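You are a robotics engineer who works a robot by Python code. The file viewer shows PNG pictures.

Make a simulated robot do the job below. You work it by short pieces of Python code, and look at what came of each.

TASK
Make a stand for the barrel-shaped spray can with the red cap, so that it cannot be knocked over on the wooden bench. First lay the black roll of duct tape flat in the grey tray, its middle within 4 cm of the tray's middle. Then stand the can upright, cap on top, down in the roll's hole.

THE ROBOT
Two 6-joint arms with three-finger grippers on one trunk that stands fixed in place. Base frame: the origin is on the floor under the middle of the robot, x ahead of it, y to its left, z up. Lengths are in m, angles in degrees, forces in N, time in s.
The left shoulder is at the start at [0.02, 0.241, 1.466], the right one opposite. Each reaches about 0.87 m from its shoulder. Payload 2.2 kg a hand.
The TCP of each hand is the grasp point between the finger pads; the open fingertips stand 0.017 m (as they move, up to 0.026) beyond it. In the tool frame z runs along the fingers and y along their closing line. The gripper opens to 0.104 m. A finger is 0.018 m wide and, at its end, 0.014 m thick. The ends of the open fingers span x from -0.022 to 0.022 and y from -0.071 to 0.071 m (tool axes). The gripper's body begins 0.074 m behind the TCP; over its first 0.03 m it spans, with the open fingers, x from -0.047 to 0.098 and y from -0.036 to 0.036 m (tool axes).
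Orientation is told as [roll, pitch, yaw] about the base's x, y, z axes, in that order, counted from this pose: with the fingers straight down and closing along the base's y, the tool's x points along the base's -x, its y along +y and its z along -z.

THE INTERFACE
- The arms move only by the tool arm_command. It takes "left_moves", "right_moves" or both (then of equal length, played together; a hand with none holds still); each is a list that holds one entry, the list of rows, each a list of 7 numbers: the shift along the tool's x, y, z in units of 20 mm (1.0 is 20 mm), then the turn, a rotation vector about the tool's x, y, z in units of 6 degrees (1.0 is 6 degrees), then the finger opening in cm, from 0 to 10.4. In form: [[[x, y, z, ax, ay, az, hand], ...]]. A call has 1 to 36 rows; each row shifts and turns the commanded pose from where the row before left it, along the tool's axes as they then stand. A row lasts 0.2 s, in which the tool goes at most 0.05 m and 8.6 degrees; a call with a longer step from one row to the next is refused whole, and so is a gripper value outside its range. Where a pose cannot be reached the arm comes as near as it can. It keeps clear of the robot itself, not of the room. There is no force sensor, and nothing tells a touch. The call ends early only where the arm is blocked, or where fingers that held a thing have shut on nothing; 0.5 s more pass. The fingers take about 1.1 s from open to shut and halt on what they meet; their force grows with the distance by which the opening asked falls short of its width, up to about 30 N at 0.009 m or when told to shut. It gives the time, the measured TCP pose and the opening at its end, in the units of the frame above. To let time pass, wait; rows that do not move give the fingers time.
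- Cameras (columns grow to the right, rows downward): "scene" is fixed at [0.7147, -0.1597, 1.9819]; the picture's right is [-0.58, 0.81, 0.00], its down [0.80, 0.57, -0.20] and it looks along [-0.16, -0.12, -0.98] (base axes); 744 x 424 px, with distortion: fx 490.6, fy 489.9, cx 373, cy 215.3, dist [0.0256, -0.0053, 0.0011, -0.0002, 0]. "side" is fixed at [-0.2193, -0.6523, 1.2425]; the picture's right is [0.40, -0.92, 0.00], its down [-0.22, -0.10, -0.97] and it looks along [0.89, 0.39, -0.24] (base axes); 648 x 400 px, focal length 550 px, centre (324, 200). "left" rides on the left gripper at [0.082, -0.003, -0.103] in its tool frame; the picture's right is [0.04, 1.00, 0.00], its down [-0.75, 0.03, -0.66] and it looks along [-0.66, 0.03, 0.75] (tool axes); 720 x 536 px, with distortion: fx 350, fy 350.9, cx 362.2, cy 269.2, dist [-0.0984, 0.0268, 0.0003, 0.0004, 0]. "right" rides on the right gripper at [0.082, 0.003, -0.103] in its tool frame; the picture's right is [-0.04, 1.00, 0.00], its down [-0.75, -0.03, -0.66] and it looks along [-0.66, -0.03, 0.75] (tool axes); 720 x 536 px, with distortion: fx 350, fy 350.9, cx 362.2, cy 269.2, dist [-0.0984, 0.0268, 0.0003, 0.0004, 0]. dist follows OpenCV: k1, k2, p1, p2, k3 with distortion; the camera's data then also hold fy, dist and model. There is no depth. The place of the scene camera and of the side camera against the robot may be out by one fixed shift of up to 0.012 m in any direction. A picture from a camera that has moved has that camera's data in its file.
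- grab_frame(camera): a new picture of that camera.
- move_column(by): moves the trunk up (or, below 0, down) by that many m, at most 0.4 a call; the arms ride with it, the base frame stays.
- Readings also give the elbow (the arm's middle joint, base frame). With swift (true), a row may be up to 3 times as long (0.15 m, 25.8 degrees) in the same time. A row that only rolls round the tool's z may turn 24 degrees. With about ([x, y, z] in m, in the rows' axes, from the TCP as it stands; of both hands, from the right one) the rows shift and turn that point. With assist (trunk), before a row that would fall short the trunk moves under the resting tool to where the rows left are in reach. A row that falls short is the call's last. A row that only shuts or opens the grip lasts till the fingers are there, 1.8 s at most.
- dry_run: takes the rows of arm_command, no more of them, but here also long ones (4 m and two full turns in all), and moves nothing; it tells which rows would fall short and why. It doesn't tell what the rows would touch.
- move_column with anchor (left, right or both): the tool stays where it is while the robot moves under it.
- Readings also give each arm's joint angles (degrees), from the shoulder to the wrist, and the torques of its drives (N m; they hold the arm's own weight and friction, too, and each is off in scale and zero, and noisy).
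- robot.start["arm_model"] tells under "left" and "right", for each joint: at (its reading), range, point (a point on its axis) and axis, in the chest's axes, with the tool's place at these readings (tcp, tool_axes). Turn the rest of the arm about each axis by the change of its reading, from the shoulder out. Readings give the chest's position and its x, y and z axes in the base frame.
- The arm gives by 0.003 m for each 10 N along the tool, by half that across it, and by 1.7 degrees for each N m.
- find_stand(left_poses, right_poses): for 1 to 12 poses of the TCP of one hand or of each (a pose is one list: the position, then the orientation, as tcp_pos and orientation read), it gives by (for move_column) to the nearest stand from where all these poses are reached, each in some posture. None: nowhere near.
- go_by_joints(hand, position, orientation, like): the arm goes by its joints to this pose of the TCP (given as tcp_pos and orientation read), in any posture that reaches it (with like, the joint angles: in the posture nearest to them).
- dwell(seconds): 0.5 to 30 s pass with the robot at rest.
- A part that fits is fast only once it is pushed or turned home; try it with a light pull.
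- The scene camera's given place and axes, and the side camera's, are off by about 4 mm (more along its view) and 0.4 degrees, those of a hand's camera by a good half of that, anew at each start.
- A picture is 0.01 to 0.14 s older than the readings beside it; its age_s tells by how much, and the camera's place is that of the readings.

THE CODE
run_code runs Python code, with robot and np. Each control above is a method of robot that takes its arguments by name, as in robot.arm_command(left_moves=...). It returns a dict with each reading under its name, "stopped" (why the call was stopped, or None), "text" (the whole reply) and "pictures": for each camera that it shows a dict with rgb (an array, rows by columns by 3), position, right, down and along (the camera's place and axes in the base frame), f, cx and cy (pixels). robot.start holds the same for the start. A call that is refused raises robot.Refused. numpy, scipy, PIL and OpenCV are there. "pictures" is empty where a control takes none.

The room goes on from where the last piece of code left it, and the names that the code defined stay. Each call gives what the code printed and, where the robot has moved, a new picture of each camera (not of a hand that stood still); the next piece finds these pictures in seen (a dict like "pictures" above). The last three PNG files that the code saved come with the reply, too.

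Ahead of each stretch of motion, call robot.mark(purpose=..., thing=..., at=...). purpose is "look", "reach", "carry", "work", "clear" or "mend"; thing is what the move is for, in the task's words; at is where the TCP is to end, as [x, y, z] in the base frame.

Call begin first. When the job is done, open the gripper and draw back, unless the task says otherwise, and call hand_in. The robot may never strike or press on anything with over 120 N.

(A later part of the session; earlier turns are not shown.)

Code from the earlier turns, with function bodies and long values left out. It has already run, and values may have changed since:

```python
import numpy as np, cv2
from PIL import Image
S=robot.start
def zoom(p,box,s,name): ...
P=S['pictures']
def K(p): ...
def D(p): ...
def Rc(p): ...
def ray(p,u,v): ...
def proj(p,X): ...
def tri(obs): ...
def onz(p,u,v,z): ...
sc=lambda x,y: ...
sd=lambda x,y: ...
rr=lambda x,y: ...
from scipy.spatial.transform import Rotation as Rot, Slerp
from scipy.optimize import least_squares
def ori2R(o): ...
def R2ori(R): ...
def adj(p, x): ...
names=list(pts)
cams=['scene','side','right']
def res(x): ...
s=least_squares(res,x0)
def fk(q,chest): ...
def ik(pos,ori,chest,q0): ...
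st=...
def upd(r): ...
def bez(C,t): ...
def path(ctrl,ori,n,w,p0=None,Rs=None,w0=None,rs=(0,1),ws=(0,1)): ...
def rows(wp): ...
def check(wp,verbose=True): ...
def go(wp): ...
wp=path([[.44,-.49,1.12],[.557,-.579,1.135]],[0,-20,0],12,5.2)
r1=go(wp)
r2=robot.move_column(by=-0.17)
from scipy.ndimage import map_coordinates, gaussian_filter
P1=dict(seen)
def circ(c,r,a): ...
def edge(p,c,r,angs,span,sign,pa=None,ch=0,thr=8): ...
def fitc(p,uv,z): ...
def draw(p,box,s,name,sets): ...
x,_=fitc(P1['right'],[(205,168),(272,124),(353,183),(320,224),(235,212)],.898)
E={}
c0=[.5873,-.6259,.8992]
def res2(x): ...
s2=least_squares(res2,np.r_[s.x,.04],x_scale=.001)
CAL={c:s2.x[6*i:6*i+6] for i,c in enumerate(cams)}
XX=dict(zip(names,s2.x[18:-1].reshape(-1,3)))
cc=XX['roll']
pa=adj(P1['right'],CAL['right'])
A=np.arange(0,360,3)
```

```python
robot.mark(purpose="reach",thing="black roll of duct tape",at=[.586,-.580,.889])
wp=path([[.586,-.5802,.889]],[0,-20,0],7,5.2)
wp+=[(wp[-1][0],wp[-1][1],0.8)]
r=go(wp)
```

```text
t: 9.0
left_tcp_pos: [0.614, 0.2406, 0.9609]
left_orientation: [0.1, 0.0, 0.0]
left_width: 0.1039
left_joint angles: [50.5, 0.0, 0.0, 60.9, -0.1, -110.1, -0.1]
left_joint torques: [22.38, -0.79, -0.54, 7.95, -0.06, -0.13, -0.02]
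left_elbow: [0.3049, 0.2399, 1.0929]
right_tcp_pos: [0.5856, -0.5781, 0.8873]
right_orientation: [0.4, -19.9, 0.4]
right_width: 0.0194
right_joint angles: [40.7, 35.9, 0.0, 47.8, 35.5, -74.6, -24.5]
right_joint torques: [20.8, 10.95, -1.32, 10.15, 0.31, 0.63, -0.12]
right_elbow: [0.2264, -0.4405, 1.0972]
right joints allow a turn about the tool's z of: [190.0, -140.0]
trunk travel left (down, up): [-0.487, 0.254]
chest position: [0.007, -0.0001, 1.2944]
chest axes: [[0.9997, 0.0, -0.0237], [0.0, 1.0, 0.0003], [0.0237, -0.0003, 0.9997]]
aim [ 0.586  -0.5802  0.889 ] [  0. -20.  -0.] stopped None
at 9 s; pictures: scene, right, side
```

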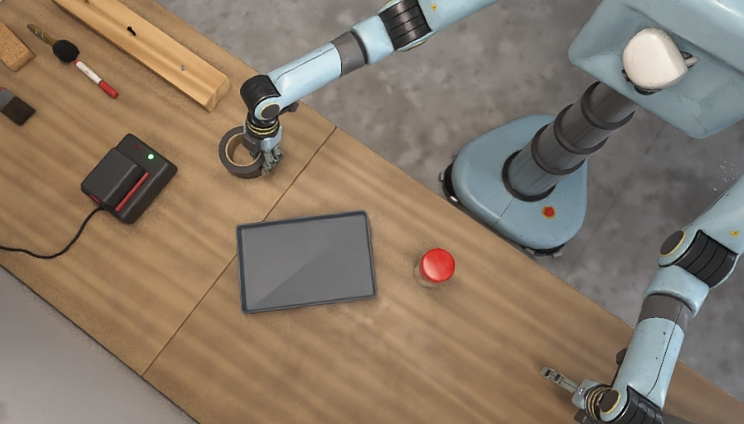

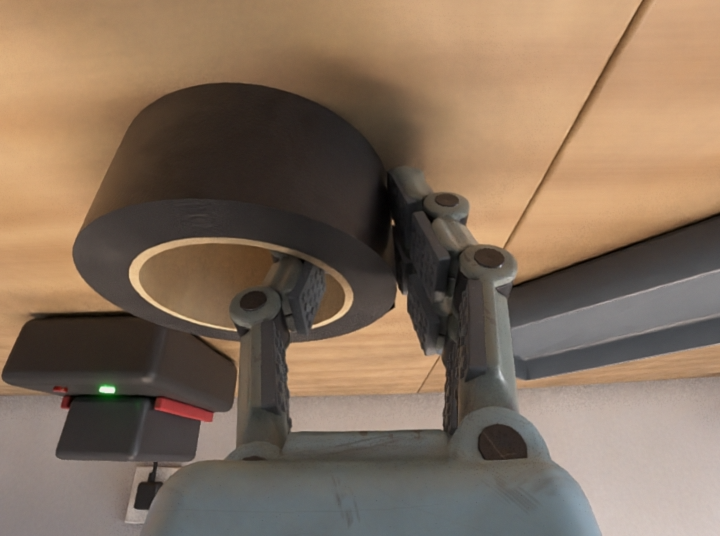

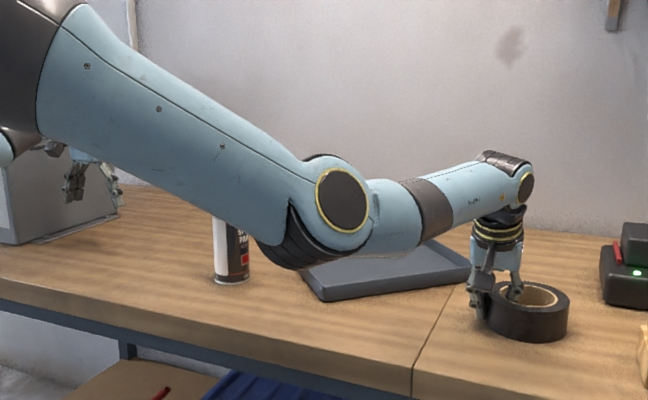

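```python
P2=dict(seen)
def circ3(x,r,a,dz=0):
    a=np.radians(np.atleast_1d(a)); R=Rot.from_rotvec([x[3],x[4],0]).as_matrix()
    return np.c_[r*np.cos(a),r*np.sin(a),np.full(len(a),dz)]@R.T+x[:3]
def edge3(p,pa,x,r,angs,span,sign,dz=0,ch=0,thr=8):
    g=gaussian_filter(p['rgb'][...,ch].astype(float),.6); out=[]
    for a in angs:
        u=proj(pa,circ3(x,r,a,dz))[0]; t=proj(pa,circ3(x,r,a+1,dz))[0]-u; t/=np.linalg.norm(t); n=np.array([t[1],-t[0]])
        if n@(proj(pa,circ3(x,r+.001,a,dz))[0]-u)<0:n=-n
        s=np.arange(-span,span,.1); q=u+s[:,None]*n; v=map_coordinates(g,[q[:,1],q[:,0]],order=3,mode='nearest'); d=sign*np.gradient(v,s); i=d.argmax()
        if d[i]>thr and 0<i<len(s)-1: out.append(q[i])
    return np.array(out)
def cdist(pa,x,r,dz,uv):
    c=proj(pa,circ3(x,r,np.arange(0,361,1),dz)); uv=np.array(uv,float)
    i=np.linalg.norm(uv[:,None]-c[None,:-1],axis=2).argmin(1); t=c[i+1]-c[i]; t/=np.linalg.norm(t,axis=1)[:,None]; d=uv-c[i]
    return d[:,0]*t[:,1]-d[:,1]*t[:,0]
def fit3(obs,x0,tw=1):
    s=least_squares(lambda x:np.concatenate([cdist(pa,x,r,dz,uv) for pa,r,dz,uv in obs]+[tw*x[3:5]]),x0,x_scale=[.001]*3+[.02]*2,loss='soft_l1',f_scale=.5)
    return s.x,np.median(abs(s.fun))
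pa=adj(P2['right'],CAL['right'])
x,e=fit3([(pa,.0416,0,[(129,272),(160,244),(210,237),(280,248),(335,272),(353,298),(330,322),(220,329),(160,308)]),(pa,.058,0,[(73,250),(200,199),(130,313)]),(pa,.058,-.048,[(220,83),(300,98),(160,96)])],np.array([.589,-.626,.9,0,0]))
uv=edge3(P2['right'],pa,x,.0416,list(range(80,350,6)),4,-1,thr=20); uvb=edge3(P2['right'],pa,x,.058,range(130,230,6),4,1,-.048,thr=10)
x,e=fit3([(pa,.0416,0,uv),(pa,.058,-.048,uvb)],x);print(x[:3],np.degrees(x[3:]),e)
off=st['pos']-x[:3];print(off)
tm=np.mean([XX[k] for k in ('cn','cr','cf','cl')],0);print(tm)
tgt=np.r_[tm[0]-.003,tm[1],0]+Rot.from_euler('z',20,degrees=True).apply(off);tgt[2]=st['pos'][2]+.003;print(tgt)
p0=st['pos']
wp=path([p0+[0,0,.12],p0+[0,0,.11],tgt+[0,0,.11],tgt+[0,0,.09],tgt+[0,0,.04]],[0,-20,20],18,0.8,rs=(.15,.9))
check(wp)
```

```text
[ 0.59331707 -0.62621654  0.90064647] [-0.00764456 -0.01110595] 0.2034740580881953
[-0.00771707  0.04811654 -0.01334647]
[ 0.71569686 -0.35684081  0.87930323]
[ 0.68898837 -0.31426545  0.8903    ]
[ 0.586 -0.578  0.89 ] [  0. -20.   0.] 0.8 [ 39.  36.   0.  48.  35. -75. -24.] 0.0
[ 0.586 -0.578  0.899] [  0. -20.   0.] 0.8 [ 39.  36.   0.  50.  36. -76. -24.] 0.0
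[ 0.586 -0.578  0.913] [  0. -20.   0.] 0.8 [ 39.  37.   0.  52.  36. -78. -23.] 0.0
[ 0.586 -0.576  0.932] [  0. -20.   0.] 0.8 [ 40.  38.   0.  54.  36. -81. -22.] 0.0
[ 0.589 -0.57   0.955] [  0. -20.   1.] 0.8 [ 41.  38.   0.  57.  36. -85. -21.] 0.0
[ 0.596 -0.552  0.974] [  0. -20.   3.] 0.8 [ 42.  37.   0.  60.  35. -88. -20.] 0.0
[ 0.606 -0.526  0.985] [  0. -20.   5.] 0.8 [ 43.  34.   0.  62.  33. -90. -20.] 0.0
[ 0.618 -0.496  0.99 ] [  0. -20.   7.] 0.8 [ 44.  31.   0.  64.  31. -92. -20.] 0.0
[ 0.63  -0.465  0.992] [  0. -20.  10.] 0.8 [ 45.  28.   0.  64.  28. -93. -21.] 0.0
[ 0.642 -0.434  0.991] [  0. -20.  12.] 0.8 [ 46.  24.   0.  64.  25. -93. -21.] 0.0
[ 0.654 -0.403  0.989] [  0. -20.  14.] 0.8 [ 47.  20.   0.  63.  23. -93. -22.] 0.0
[ 0.665 -0.375  0.985] [  0. -20.  16.] 0.8 [ 49.  17.   0.  61.  20. -92. -23.] 0.0
[ 0.675 -0.35   0.979] [  0. -20.  18.] 0.8 [ 50.  14.   0.  59.  18. -91. -24.] 0.0
[ 0.683 -0.33   0.969] [  0. -20.  20.] 0.8 [ 51.  12.   0.  56.  17. -89. -25.] 0.0
[ 0.688 -0.318  0.956] [  0. -20.  20.] 0.8 [ 51.  10.   0.  53.  16. -86. -26.] 0.0
[ 0.689 -0.315  0.942] [  0. -20.  20.] 0.8 [ 51.  10.   0.  51.  15. -84. -26.] 0.0
[ 0.689 -0.314  0.933] [  0. -20.  20.] 0.8 [ 50.  10.   0.  50.  15. -83. -26.] 0.0
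[ 0.689 -0.314  0.93 ] [  0. -20.  20.] 0.8 [ 50.  10.   0.  50.  15. -82. -26.] 0.0
max step 0.03347907099915052 2.2536489125850965
every row is in reach
at 9 s; pictures: scene, side
```

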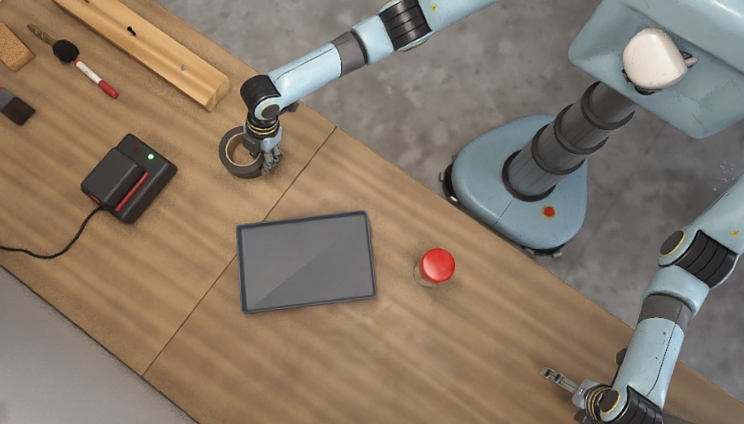

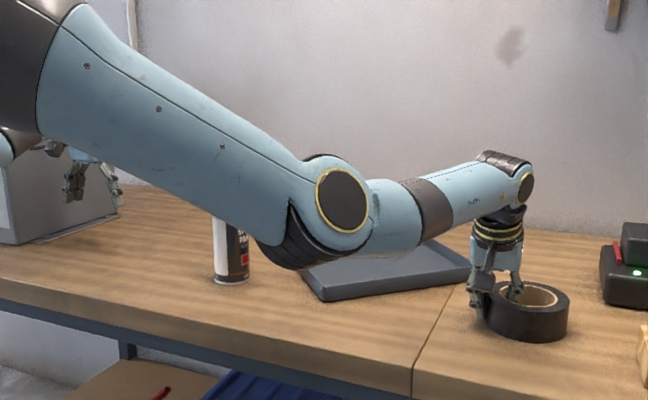

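```python
robot.mark(purpose="carry",thing="black roll of duct tape",at=[float(v) for v in tgt.round(3)])
zg=st['pos'][2]
wp=path([p0+[0,0,.05],p0+[.004,.01,.07]],[0,-20,1],6,0.8)
r=go(wp)
```

```text
t: 10.8
left_tcp_pos: [0.6141, 0.2404, 0.9607]
left_orientation: [0.1, 0.1, 0.0]
left_width: 0.1039
left_joint angles: [50.5, 0.0, 0.0, 60.8, -0.1, -110.1, -0.1]
left_joint torques: [22.12, -0.82, -0.46, 8.29, 0.01, -0.14, -0.04]
left_elbow: [0.3049, 0.2399, 1.0929]
right_tcp_pos: [0.5916, -0.5699, 0.9573]
right_orientation: [0.0, -20.4, 0.8]
right_width: 0.0194
right_joint angles: [42.0, 37.9, 0.0, 58.0, 35.5, -84.5, -19.9]
right_joint torques: [21.42, 11.43, -0.9, 10.28, 0.29, 0.68, -0.14]
right_elbow: [0.2258, -0.4519, 1.1088]
right joints allow a turn about the tool's z of: [190.0, -150.0]
trunk travel left (down, up): [-0.487, 0.254]
chest position: [0.0071, -0.0002, 1.2944]
chest axes: [[0.9997, 0.0, -0.0238], [0.0, 1.0, 0.0004], [0.0238, -0.0004, 0.9997]]
aim [ 0.5896 -0.5681  0.9573] [  0. -20.   1.] stopped None
at 11 s; pictures: scene, right, side
```

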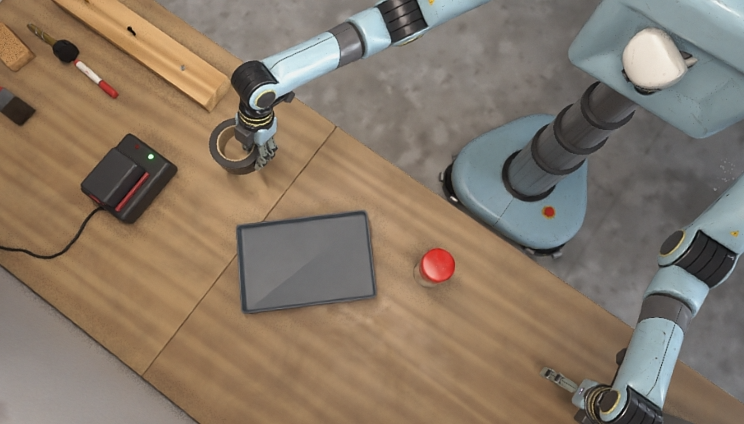

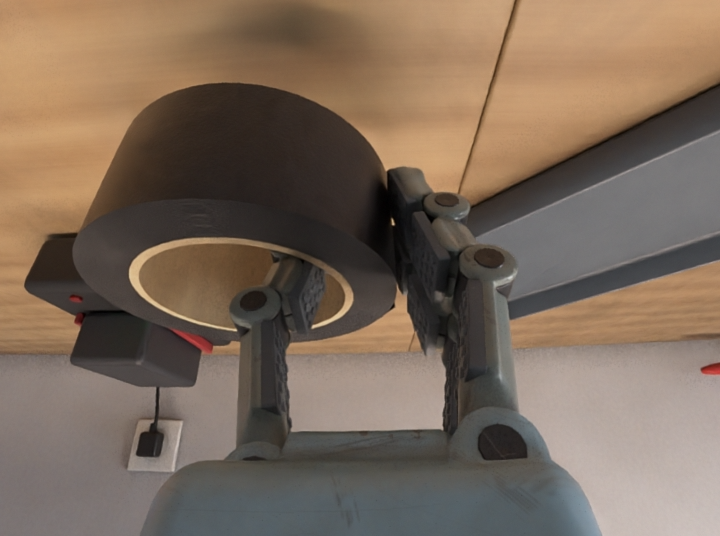

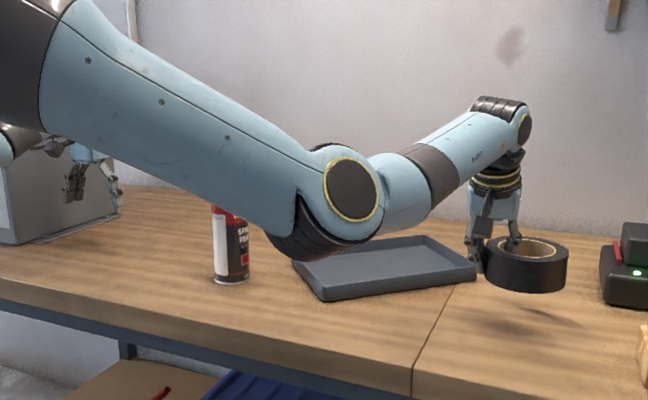

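```python
def zat(p,u,v,xy):
    o,d=ray(p,u,v);t=((np.array(xy[:2])-o[:2])@d[:2])/(d[:2]@d[:2]);return o[2]+t*d[2]
ps=adj(P['side'],CAL['side']);pr=adj(P['right'],CAL['right'])
print('floor',zat(ps,*sd(700,286)[1:],XX['cf']-[.003,0,0]),zat(pr,*rr(610,521)[1:],XX['cf']-[.003,0,0]),'outer bottom',zat(ps,*sd(859,391)[1:],XX['cr']),zat(pr,*rr(390,401)[1:],XX['cr']))
p0=st['pos']
wp=path([p0+[.02,.05,.015],tgt+[-.01,-.025,.08],tgt+[0,0,.07],tgt+[0,0,.015]],[0.3,-19.9,20],14,0.8,rs=(0,.85))
check(wp,False)
r=go(wp)
```

```text
floor 0.8562227059730161 0.857446026011228 outer bottom 0.8511559313316275 0.8526727935070212
max step 0.03405003966457538 2.5278106280953256
every row is in reach
t: 13.9
left_tcp_pos: [0.614, 0.2407, 0.9607]
left_orientation: [0.1, 0.1, 0.0]
left_width: 0.1039
left_joint angles: [50.5, 0.0, 0.0, 60.9, -0.1, -110.1, -0.1]
left_joint torques: [22.59, -0.34, -0.28, 8.15, 0.04, -0.19, -0.02]
left_elbow: [0.3049, 0.2399, 1.0929]
right_tcp_pos: [0.6876, -0.3145, 0.9028]
right_orientation: [0.0, -19.7, 20.0]
right_width: 0.0194
right_joint angles: [50.9, 9.7, 0.0, 46.3, 15.2, -78.7, -27.1]
right_joint torques: [26.63, 3.52, -1.03, 11.38, 0.33, 0.61, -0.09]
right_elbow: [0.3, -0.2995, 1.0953]
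right joints allow a turn about the tool's z of: [200.0, -140.0]
trunk travel left (down, up): [-0.487, 0.254]
chest position: [0.0071, 0.0001, 1.2944]
chest axes: [[0.9997, 0.0, -0.0238], [0.0, 1.0, 0.0002], [0.0238, -0.0001, 0.9997]]
aim [ 0.689  -0.3143  0.9053] [  0.3 -19.9  20. ] stopped None
at 14 s; pictures: scene, right, side
```

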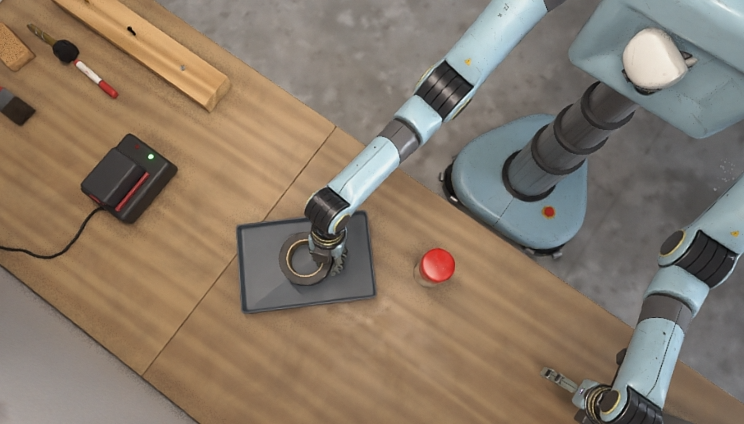

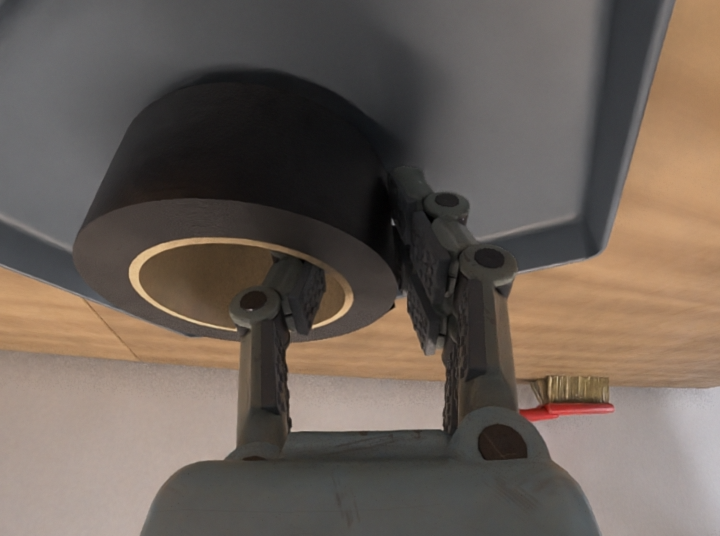

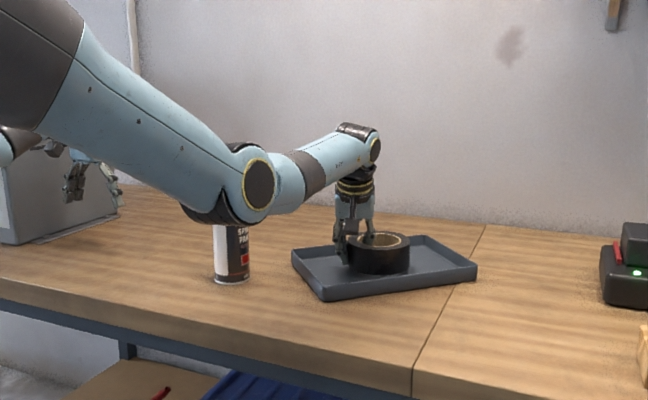

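```python
robot.mark(purpose="carry",thing="black roll of duct tape",at=[.689,-.314,.891])
r=go(path([[.6885,-.3143,.8905]],[0.3,-19.9,20],4,0.8))
P3=robot.grab_frame(camera='right')['pictures']
Image.fromarray(P3['right']['rgb']).save('a.png')
if r['stopped'] is None:
    back=st['pos']-st['R'][:,2]*.08
    robot.mark(purpose="clear",thing="black roll of duct tape",at=[float(v) for v in back.round(3)])
    wp=[(st['pos'],st['R'],5.2)]+path([back],None,6,5.2,w0=5.2)
    r=go(wp)
```

```text
t: 15.0
left_tcp_pos: [0.6141, 0.2407, 0.9606]
left_orientation: [0.1, 0.1, 0.0]
left_width: 0.1039
left_joint angles: [50.5, 0.0, 0.0, 60.9, -0.1, -110.1, -0.1]
left_joint torques: [22.4, -1.18, -0.48, 8.03, 0.04, -0.15, -0.1]
left_elbow: [0.3049, 0.2399, 1.0929]
right_tcp_pos: [0.6892, -0.313, 0.892]
right_orientation: [0.3, -19.6, 19.7]
right_width: 0.0194
right_joint angles: [51.8, 9.4, 0.0, 42.7, 15.2, -76.2, -27.7]
right_joint torques: [27.09, 3.9, -1.09, 11.52, 0.39, 0.64, -0.02]
right_elbow: [0.3086, -0.294, 1.103]
right joints allow a turn about the tool's z of: [200.0, -140.0]
trunk travel left (down, up): [-0.487, 0.254]
chest position: [0.0071, 0.0001, 1.2944]
chest axes: [[0.9997, 0.0, -0.0238], [0.0, 1.0, 0.0001], [0.0238, -0.0001, 0.9997]]
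aim [ 0.6885 -0.3143  0.8905] [  0.3 -19.9  20. ] stopped None
t: 17.2
left_tcp_pos: [0.6139, 0.2408, 0.9608]
left_orientation: [0.1, 0.0, 0.0]
left_width: 0.1039
left_joint angles: [50.5, 0.0, 0.0, 60.8, -0.1, -110.1, -0.1]
left_joint torques: [21.67, -1.2, -0.17, 8.2, -0.07, -0.12, -0.07]
left_elbow: [0.3049, 0.2399, 1.0929]
right_tcp_pos: [0.6638, -0.3239, 0.9676]
right_orientation: [0.5, -19.7, 19.9]
right_width: 0.0515
right_joint angles: [47.9, 12.2, 0.0, 63.3, 17.8, -92.4, -24.0]
right_joint torques: [24.11, 3.66, -1.2, 9.38, 0.37, 0.36, -0.07]
right_elbow: [0.2911, -0.3136, 1.0858]
right joints allow a turn about the tool's z of: [190.0, -140.0]
trunk travel left (down, up): [-0.487, 0.254]
chest position: [0.0068, 0.0002, 1.2944]
chest axes: [[0.9997, 0.0, -0.0236], [0.0, 1.0, 0.0001], [0.0236, -0.0001, 0.9997]]
aim [ 0.6641 -0.3224  0.9674] [  0.3 -19.6  19.7] stopped None
at 17 s; pictures: scene, right, side, a.png
```

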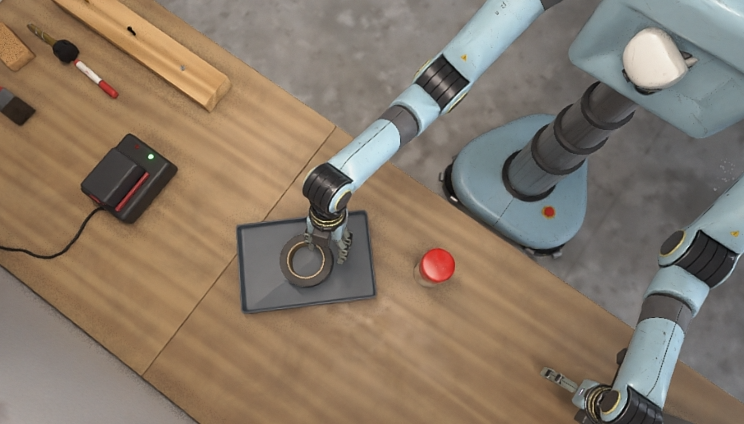

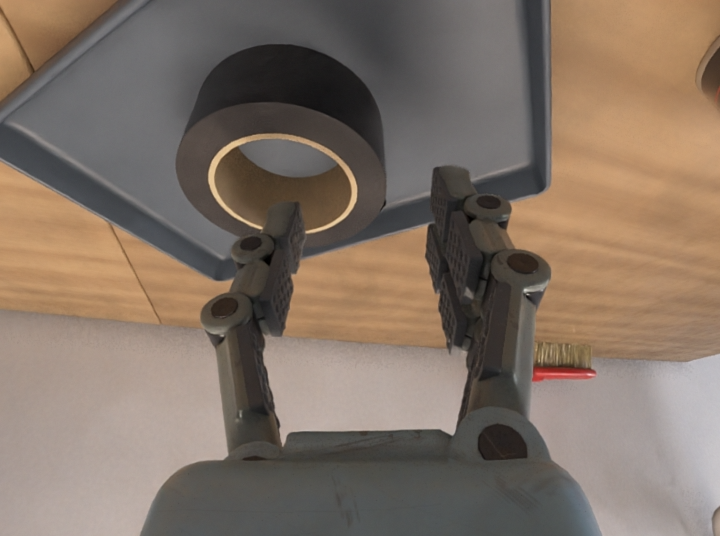

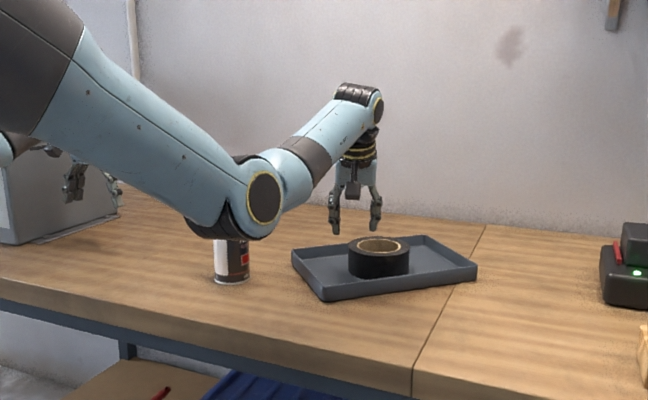

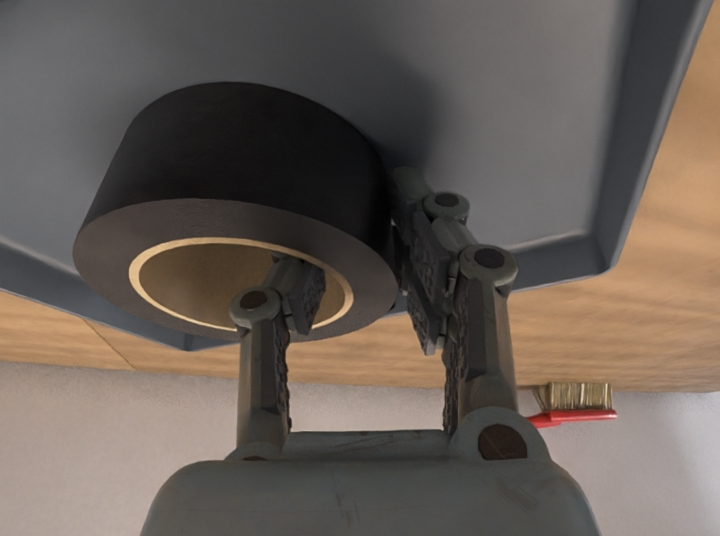

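```python
P4=dict(seen)
pa=adj(P4['right'],CAL['right'])
x,e=fit3([(pa,.0416,0,[(209,177),(275,133),(357,193),(325,230),(235,217)]),(pa,.058,-.048,[(280,44)])],np.array([.713,-.356,.905,0,0]),100)
uv=edge3(P4['right'],pa,x,.0416,list(range(50,365,6)),4,-1,thr=20); uvb=edge3(P4['right'],pa,x,.058,range(140,260,6),4,1,-.048,thr=8)
x,e=fit3([(pa,.0416,0,uv),(pa,.058,-.048,uvb)],x);print('hand',x[:3],np.degrees(x[3:]),e)
xr=x.copy(); uv4=uv
for c in ('scene','side'):
    pa=adj(P4[c],CAL[c]); uv=edge(P4[c],xr[:3],.0416,range(0,360,10),2.5,-1,pa,thr=15); print(c,len(uv),fitc(pa,uv,.904))
# can
pa=adj(P['scene'],CAL['scene']); cap=XX['cap']
uv=edge(P['scene'],cap,.032,range(20,240,10),3,1,pa,ch=1,thr=10); print('cap scene',fitc(pa,uv,1.045))
def cyl(pa,c,r,zs): return [(proj(pa,circ([c[0],c[1],z],r,np.arange(0,360,6))),(0,255,0)) for z in zs]
zs=[.852,.995,1.045]
draw(P['side'],(190,160,270,295),7,'a.png',cyl(adj(P['side'],CAL['side']),cap,.033,zs))
draw(P['right'],(580,255,720,440),5,'b.png',cyl(adj(P['right'],CAL['right']),cap,.033,zs))
draw(P4['right'],(660,10,720,130),6,'c.png',cyl(adj(P4['right'],CAL['right']),cap,.033,zs[:1]))
```

```text
hand [ 0.71261699 -0.35446279  0.90271576] [-0.04111407  0.32569847] 0.15024582348411877
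scene 33 (array([ 0.71315028, -0.35387051,  0.04146469]), np.float64(0.0001436840638840975))
side 32 (array([ 0.71178683, -0.35364892,  0.04232001]), np.float64(0.0006278566438184564))
cap scene (array([ 0.57511372, -0.11837756,  0.0328498 ]), np.float64(0.0001960769412774864))
at 17 s; pictures: a.png, b.png, c.png
```

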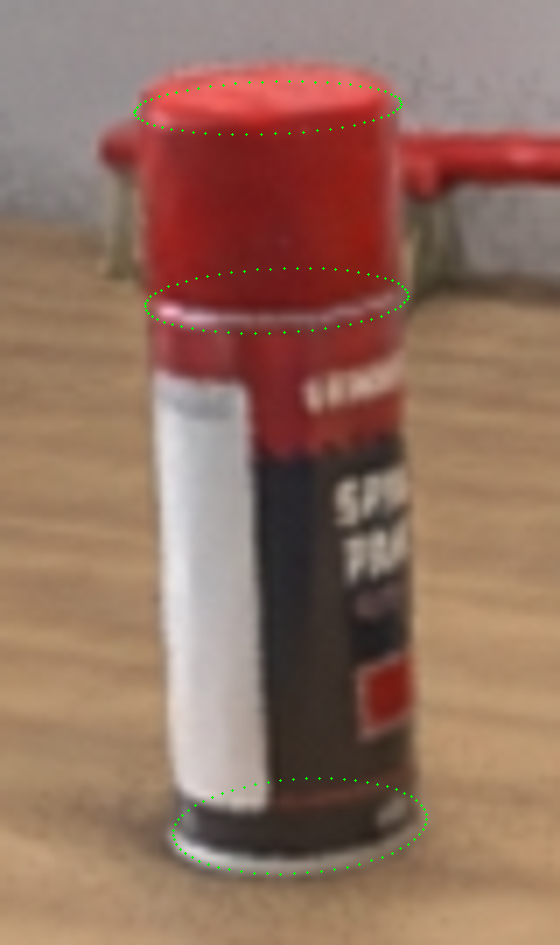

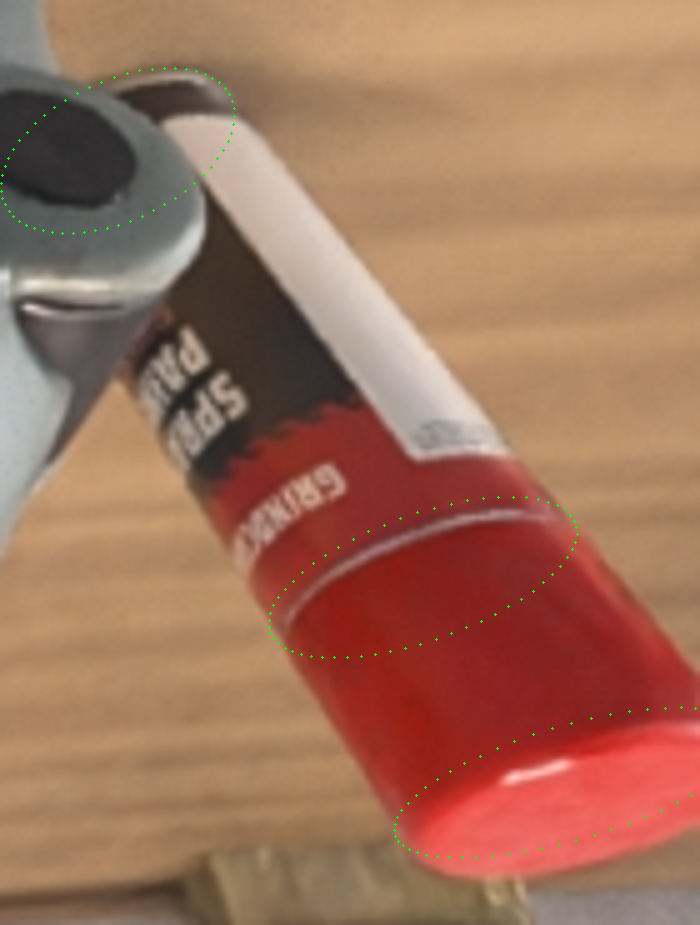

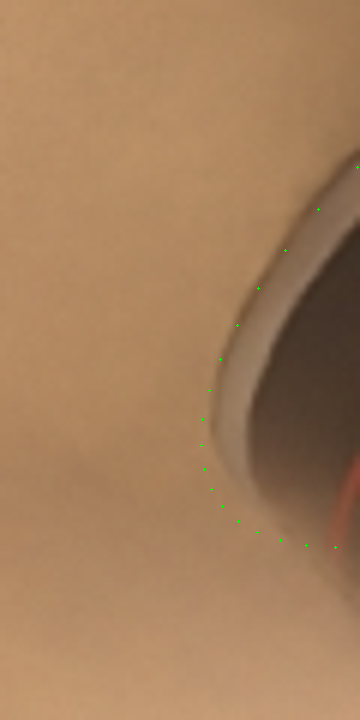

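```python
can=np.array([.5745,-.1175]);hole=np.array([.7127,-.3541])
yaw=42;f=np.array([np.cos(np.radians(yaw)),np.sin(np.radians(yaw)),0])
g=np.r_[can,.968]-.004*f
pre=g-.085*f+[0,0,.012]
wp=path([[.56,-.34,.995],pre-.05*f+[.01,-.03,.01],pre],[0,-65,yaw],13,10.4,rs=(0,.95),ws=(.1,.8))
def hp(w):
    h=w/200+.02
    a=[[x,y,z] for x in(-.022,0,.022) for y in(-h,-h+.02,h-.02,h) for z in(-.03,0,.025)]
    a+=[[x,y,z] for x in(-.047,0,.098) for y in(-.04,0,.04) for z in(-.074,-.13)]
    return np.array(a)
for p,R,w in wp:
    X=hp(w)@R.T+p;print(round((np.linalg.norm(X[:,:2]-can,axis=1)-.033).min(),3),X[:,2].min().round(3))
check(wp)
```

```text
0.145 0.937
0.142 0.939
0.134 0.942
0.119 0.945
0.101 0.948
0.083 0.951
0.068 0.952
0.061 0.953
0.057 0.943
0.053 0.933
0.049 0.925
0.046 0.923
0.044 0.922
[ 0.66  -0.324  0.969] [  1. -20.  20.] 5.2 [ 46.  13.   0.  65.  19. -93. -24.] 0.0
[ 0.65  -0.325  0.971] [  1. -22.  21.] 5.2 [ 43.  14.   0.  70.  22. -93. -24.] 0.0
[ 0.633 -0.325  0.975] [  2. -26.  22.] 5.4 [ 38.  16.   0.  77.  27. -93. -23.] 0.0
[ 0.61  -0.322  0.979] [  2. -30.  24.] 6.1 [ 32.  19.   0.  86.  33. -92. -22.] 0.0
[ 0.585 -0.314  0.984] [  3. -35.  26.] 6.9 [ 26.  23.   0.  95.  40. -88. -21.] 0.0
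[ 0.559 -0.299  0.986] [  3. -41.  28.] 7.7 [ 19.  26.   0. 102.  46. -83. -20.] 0.0
[ 0.536 -0.279  0.988] [  3. -46.  31.] 8.6 [ 12.  28.   0. 109.  50. -76. -20.] 0.0
[ 0.518 -0.255  0.988] [  3. -52.  33.] 9.5 [  7.  28.   0. 113.  53. -69. -22.] 0.0
[ 0.507 -0.231  0.986] [  2. -57.  36.] 10.3 [  3.  26.   0. 115.  54. -64. -26.] 0.0
[ 0.503 -0.208  0.984] [  1. -61.  39.] 10.4 [  1.  22.   0. 115.  55. -61. -31.] 0.0
[ 0.504 -0.191  0.982] [  0. -65.  42.] 10.4 [  1.  19.   0. 114.  56. -59. -36.] 0.0
[ 0.507 -0.18   0.981] [ -0. -65.  42.] 10.4 [  1.  16.   0. 114.  55. -60. -37.] 0.0
[ 0.508 -0.177  0.98 ] [ -0. -65.  42.] 10.4 [  2.  15.   0. 114.  54. -60. -37.] 0.0
max step 0.030668943641405797 6.343634858254374
every row is in reach
at 17 s; pictures: scene, side
```

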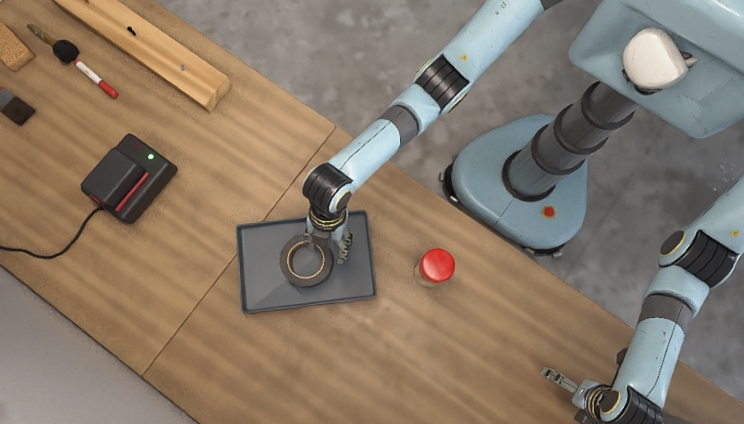

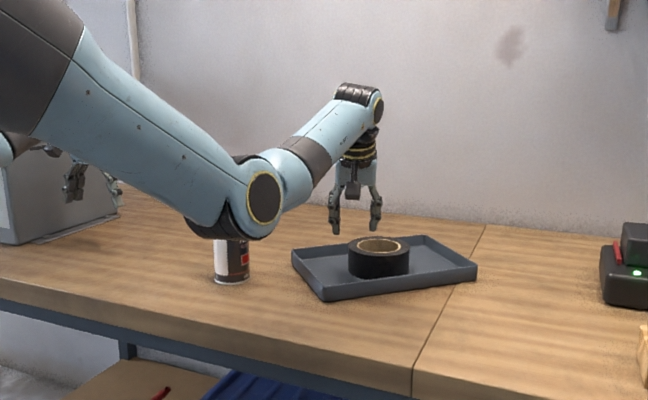

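```python
robot.mark(purpose="reach",thing="spray can with the red cap",at=[float(v) for v in g.round(3)])
r=go(wp)
P5={'right':robot.grab_frame(camera='right')['pictures']['right']}
draw(P5['right'],(200,0,540,440),3,'a.png',cyl(adj(P5['right'],CAL['right']),can,.0328,[.9,.95,.999,1.045]))
```

```text
t: 20.1
left_tcp_pos: [0.6139, 0.2408, 0.9607]
left_orientation: [0.1, 0.0, 0.0]
left_width: 0.1039
left_joint angles: [50.5, -0.1, 0.0, 60.9, -0.1, -110.1, -0.1]
left_joint torques: [22.22, -0.4, -0.72, 7.97, -0.02, -0.16, -0.06]
left_elbow: [0.3049, 0.2399, 1.0929]
right_tcp_pos: [0.509, -0.1749, 0.9776]
right_orientation: [-0.2, -64.9, 42.0]
right_width: 0.1041
right_joint angles: [3.0, 14.9, 0.0, 113.7, 53.6, -60.2, -37.4]
right_joint torques: [12.06, 3.67, -1.29, 9.72, 0.99, 0.96, 0.11]
right_elbow: [0.0677, -0.3303, 0.9631]
right joints allow a turn about the tool's z of: [210.0, -130.0]
trunk travel left (down, up): [-0.487, 0.254]
chest position: [0.0069, 0.0003, 1.2944]
chest axes: [[0.9997, -0.0001, -0.0236], [0.0001, 1.0, 0.0], [0.0236, 0.0, 0.9997]]
aim [ 0.5084 -0.1771  0.98  ] [ -0. -65.  42.] stopped None
at 20 s; pictures: scene, right, side, a.png
```

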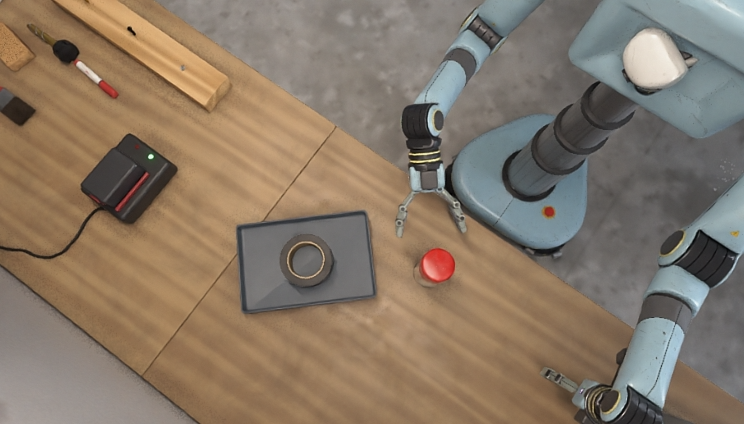

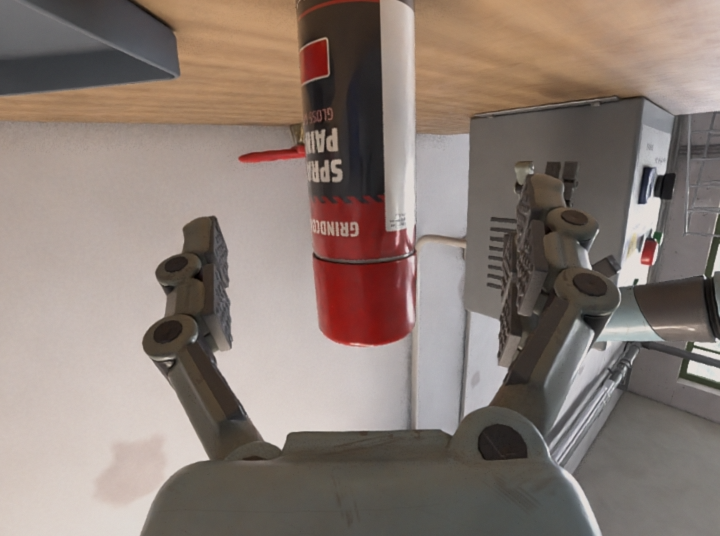

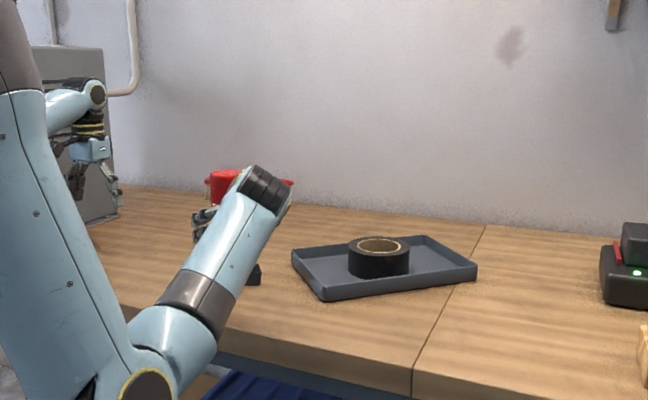

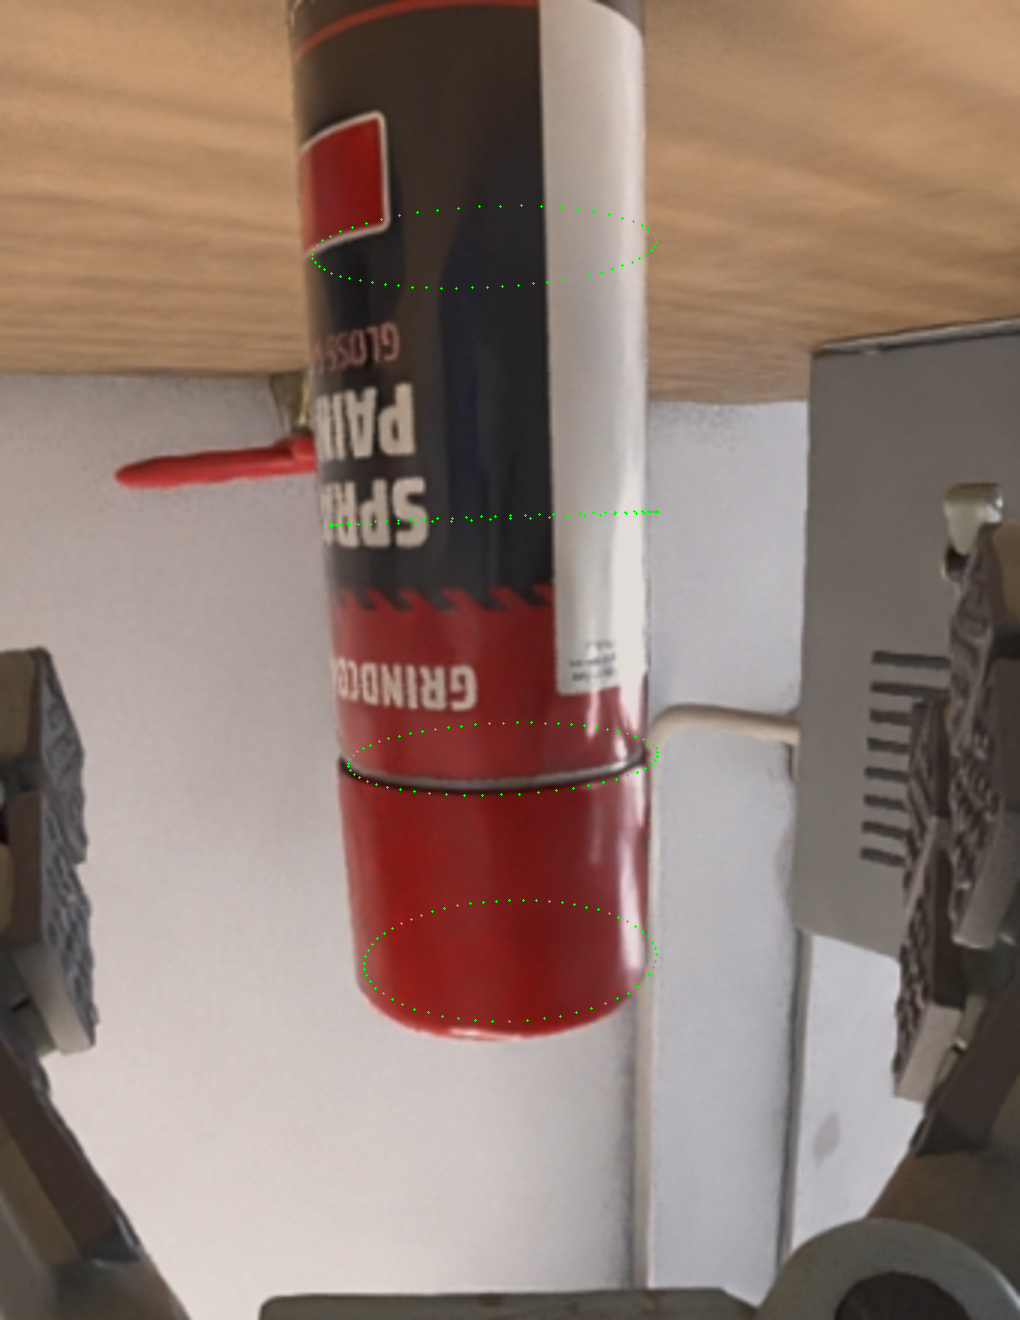

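```python
g=g-.0012*st['R'][:,1];g[2]=.968
robot.mark(purpose="reach",thing="spray can with the red cap",at=[float(v) for v in g.round(3)])
wp=path([g],[0,-65,yaw],7,9.0,ws=(.6,1))
wp+=[(wp[-1][0],wp[-1][1],5.3)]
r=go(wp)
```

```text
t: 22.6
left_tcp_pos: [0.6139, 0.2411, 0.9607]
left_orientation: [0.0, 0.0, 0.0]
left_width: 0.1039
left_joint angles: [50.5, 0.0, 0.0, 60.8, -0.1, -110.1, -0.1]
left_joint torques: [22.34, -0.77, -0.63, 8.62, -0.02, -0.14, -0.02]
left_elbow: [0.3049, 0.2399, 1.0929]
right_tcp_pos: [0.5734, -0.1222, 0.9686]
right_orientation: [-0.3, -65.5, 42.3]
right_width: 0.066
right_joint angles: [12.9, 1.9, 0.0, 101.0, 45.2, -62.0, -44.1]
right_joint torques: [14.61, 1.26, -1.29, 10.74, 0.99, 0.91, 0.0]
right_elbow: [0.1274, -0.2545, 0.9647]
right joints allow a turn about the tool's z of: [210.0, -120.0]
trunk travel left (down, up): [-0.487, 0.254]
chest position: [0.0069, 0.0005, 1.2944]
chest axes: [[0.9997, 0.0001, -0.0236], [-0.0001, 1.0, -0.0002], [0.0236, 0.0002, 0.9997]]
aim [ 0.5723 -0.1211  0.968 ] [ -0. -65.  42.] stopped None
at 23 s; pictures: scene, right, side
```

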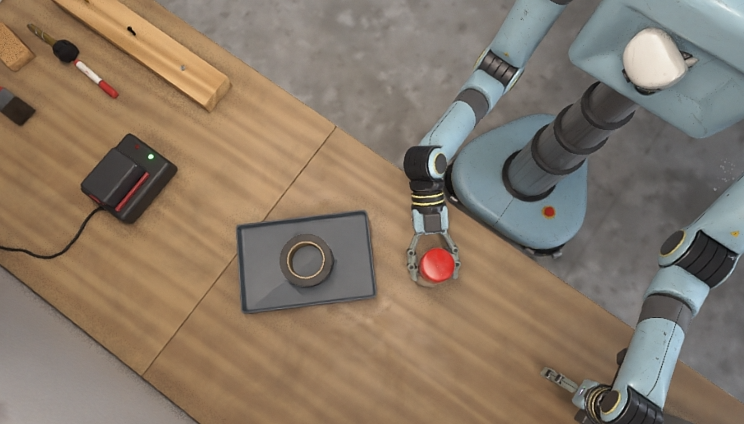

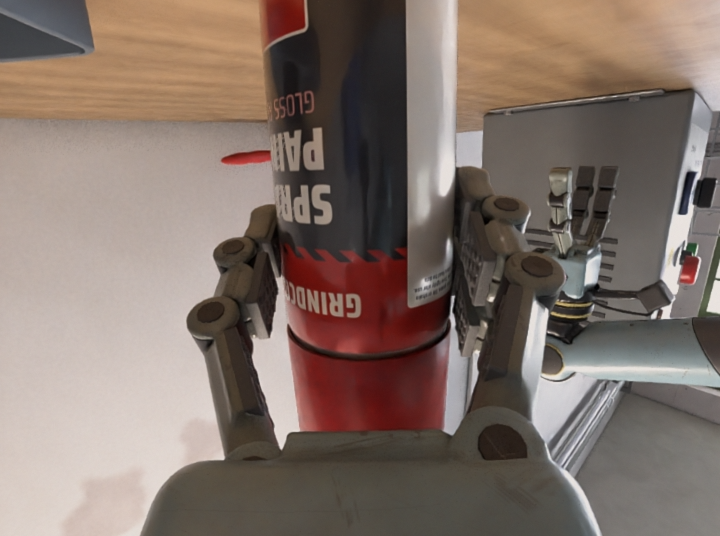

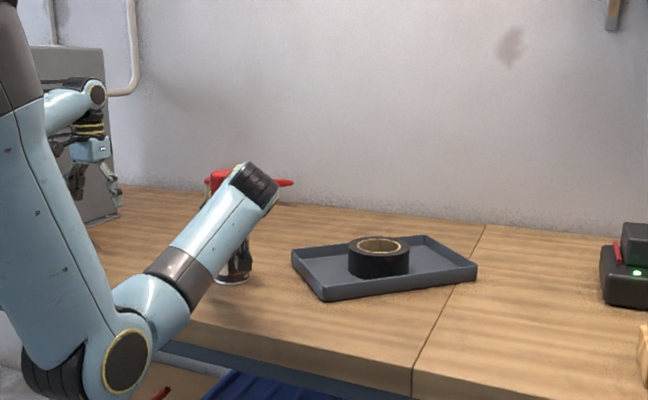

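```python
P6=dict(seen)
def sil(p,guess):
    gi=gaussian_filter(p['rgb'].astype(float),(1,.6,0));out=[]
    for u,v in guess:
        s=np.arange(-5,5,.1);V=np.stack([map_coordinates(gi[...,c],[np.full(len(s),v),u+s],order=3) for c in range(3)],1)
        out.append((u+s[np.linalg.norm(np.gradient(V,axis=0),axis=1).argmax()],v))
    return np.array(out)
GU=[(260,10),(262,50),(265,85),(270,140),(273,180),(289,345),(293,380),(298,415),(458,10),(457,50),(457,90),(456,120),(448,360),(446,390),(444,415)]
def fitcan(p,tcp,GU=GU,r=.0328):
    uv=sil(p,GU);pa=adj(p,CAL['right']);rs=[ray(pa,*u) for u in uv]
    def f(x):
        a=np.array([x[2],x[3],1]);c=np.array([x[0],x[1],tcp[2]]);o=[]
        for (q,d),u in zip(rs,uv):
            n=np.cross(a,d);o.append(abs(n@(q-c))/np.linalg.norm(n)-r-(x[4] if u[1]>335 else 0))
        return np.array(o)
    s=least_squares(f,[tcp[0],tcp[1],0,0,0],loss='soft_l1',f_scale=.0001,x_scale=[.001,.001,.01,.01,.001]);return s.x,s.fun,uv
x,fu,uv6=fitcan(P6['right'],st['pos']);print(x[:2],np.degrees(x[2:4]),x[4],(fu*1000).round(2));print(uv6[:,0].round(1))
def capfit(p,c,z):
    pa=adj(p,CAL['scene']);q=dict(p);I=p['rgb'].astype(float);q['rgb']=((I[...,0]-I[...,1])/(I[...,0]+I[...,1]+1)*255)[...,None]
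    uv=edge(q,[c[0],c[1],z],.032,list(range(60,240,8)),3.5,-1,pa,thr=10);return fitc(pa,uv,z)
print(capfit(P['scene'],can,1.045),capfit(P6['scene'],can,1.045))
G={'pos':st['pos'].copy(),'R':st['R'].copy()}
bt=G['R'].T@(np.r_[can,.851]-G['pos']);print(bt)
Rp=Rot.from_euler('z',-42,degrees=True).as_matrix()@G['R']
above=np.r_[hole,.903+.015]-Rp@bt;print(above,R2ori(Rp))
```

```text
[ 0.57562126 -0.12043898] [0.91602174 0.51269601] 0.0009422311357497519 [-0.11  0.05  0.04 -1.82  0.2   0.04  0.04 -0.11 -0.05 -0.09  0.16  0.02
  0.13  0.01 -0.21]
[258.7 261.5 264.5 274.9 272.7 288.5 292.8 297.6 457.2 456.4 456.4 455.3
 448.4 446.3 444.2]
(array([ 0.5748996 , -0.11811957,  0.03228763]), np.float64(0.00010576868926647637)) (array([ 0.57520998, -0.11891444,  0.03226304]), np.float64(0.0002596509870790367))
[0.10536231 0.00301021 0.05237157]
[ 0.70873763 -0.35685674  1.0356    ] [ -0.3 -65.5   0.3]
at 23 s; pictures: none, as the robot has not moved
```

```python
bt=G['R'].T@(np.r_[can+[.0003,-.001],.851]-G['pos'])
above=np.r_[hole,.903+.015]-Rp@bt
p0=st['pos']
wp=path([p0+[0,0,.10],p0+[.01,-.015,.09],above+[-.02,.035,.02],above+[0,0,.02],above],R2ori(Rp),18,5.3,rs=(.15,.92))
for p,R,w in wp[::2]: print((p+R@bt).round(3))
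check(wp,False)
robot.mark(purpose="carry",thing="spray can with the red cap",at=[float(v) for v in (above-[0,0,.063]).round(3)])
r=go(wp)
```

```text
[ 0.575 -0.119  0.854]
[ 0.575 -0.119  0.873]
[ 0.581 -0.128  0.908]
[ 0.603 -0.165  0.931]
[ 0.632 -0.214  0.937]
[ 0.661 -0.264  0.937]
[ 0.686 -0.308  0.935]
[ 0.705 -0.34   0.93 ]
[ 0.713 -0.354  0.92 ]
max step 0.028843664562454234 4.735859390916282
every row is in reach
t: 26.7
left_tcp_pos: [0.6141, 0.2406, 0.9606]
left_orientation: [0.1, 0.1, 0.0]
left_width: 0.1039
left_joint angles: [50.5, 0.0, 0.0, 60.8, -0.1, -110.1, -0.1]
left_joint torques: [22.41, -0.64, -0.9, 7.92, -0.01, -0.16, -0.05]
left_elbow: [0.3049, 0.2399, 1.0929]
right_tcp_pos: [0.7087, -0.3568, 1.0376]
right_orientation: [-0.1, -65.1, 0.6]
right_width: 0.0664
right_joint angles: [30.9, 16.7, 0.0, 84.3, 18.5, -49.1, -2.6]
right_joint torques: [23.79, 5.85, -1.6, 12.15, 0.28, 2.19, -0.1]
right_elbow: [0.214, -0.3421, 1.0253]
right joints allow a turn about the tool's z of: [170.0, -170.0]
trunk travel left (down, up): [-0.487, 0.254]
chest position: [0.0065, -0.0001, 1.2945]
chest axes: [[0.9997, 0.0, -0.0239], [0.0, 1.0, 0.0002], [0.0239, -0.0002, 0.9997]]
aim [ 0.7092 -0.3559  1.0356] [ -0.3 -65.5   0.3] stopped None
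at 27 s; pictures: scene, right, side
```

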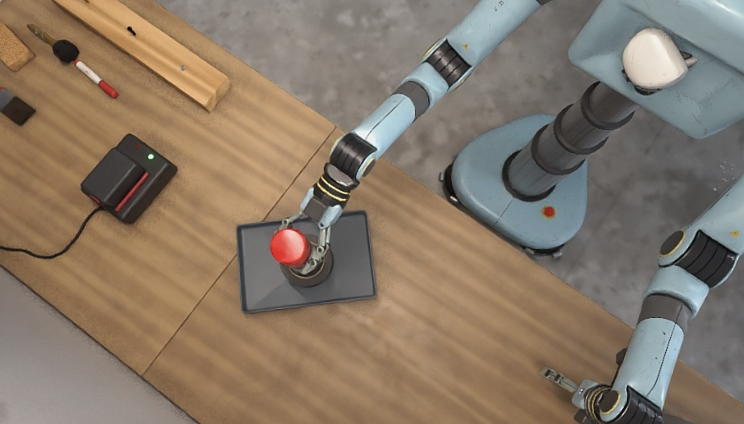

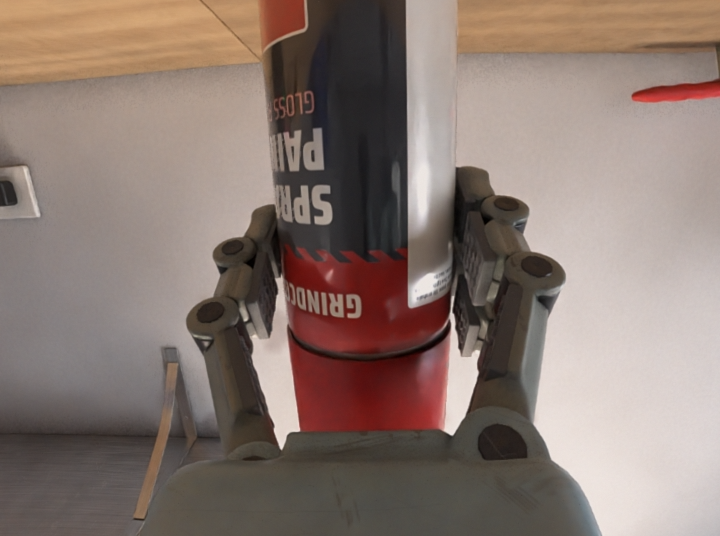

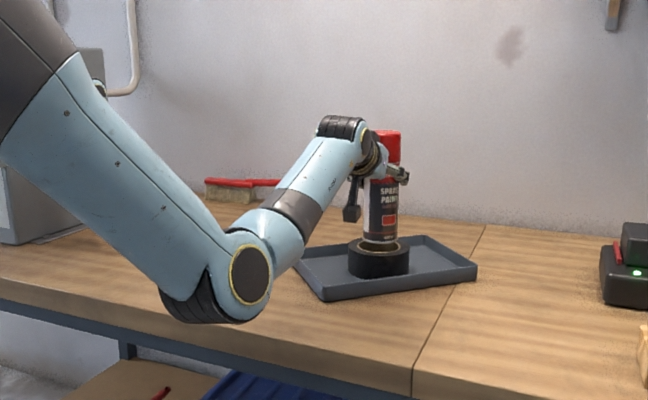

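```python
P7=dict(seen)
b=st['pos']+st['R']@bt; ax=st['R']@G['R'].T@np.array([0,0,1.]); top=b+ax*.194
print('foot',b,'axis',ax,'top',top)
pa=adj(P7['scene'],CAL['scene']);q=dict(P7['scene']);I=q['rgb'].astype(float);q['rgb']=((I[...,0]-I[...,1]))[...,None]
uv=edge(q,top,.032,range(0,360,8),3.5,-1,pa,thr=10);print('cap seen',fitc(pa,uv,top[2]))
q=dict(P['scene']);I=q['rgb'].astype(float);q['rgb']=((I[...,0]-I[...,1]))[...,None]
uv0=edge(q,[*can,1.045],.032,range(0,360,8),3.5,-1,pa,thr=10);print('cap start',fitc(pa,uv0,1.045))
x,fu,uv7=fitcan(P7['right'],st['pos']);print(x[:2],np.degrees(x[2:4]),(uv7-uv6)[:,0].round(1))
ps=adj(P7['side'],CAL['side']);A=np.arange(0,360,6)
draw(P7['side'],(335,190,425,285),10,'a.png',[(proj(ps,circ(b,.033,A)),(0,255,0)),(proj(ps,circ([*hole,.904],.0416,A)),(0,255,255))])
draw(P7['scene'],(260,210,345,295),10,'b.png',[(proj(pa,circ(b,.033,A)),(0,255,0)),(proj(pa,circ(top,.033,A)),(0,255,0)),(proj(pa,circ([*hole,.904],.0416,A)),(0,255,255))])
```

```text
foot [ 0.71137774 -0.35479601  0.91998102] axis [ 0.00699833 -0.00137434  0.99997457] top [ 0.71273542 -0.35506263  1.11397609]
cap seen (array([ 0.71237299, -0.3563667 ,  0.03235574]), np.float64(0.00022138248445841002))
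cap start (array([ 0.57480312, -0.11820303,  0.03210096]), np.float64(0.00012227667964071626))
[ 0.71230966 -0.35643251] [ 0.17068677 -0.18791184] [-0.2  4.2  0.   0.   0.  -0.1  0.3  0.1 -0.2 -0.2  0.2  1.4  0.1  0.1
  1.2]
at 27 s; pictures: a.png, b.png
```

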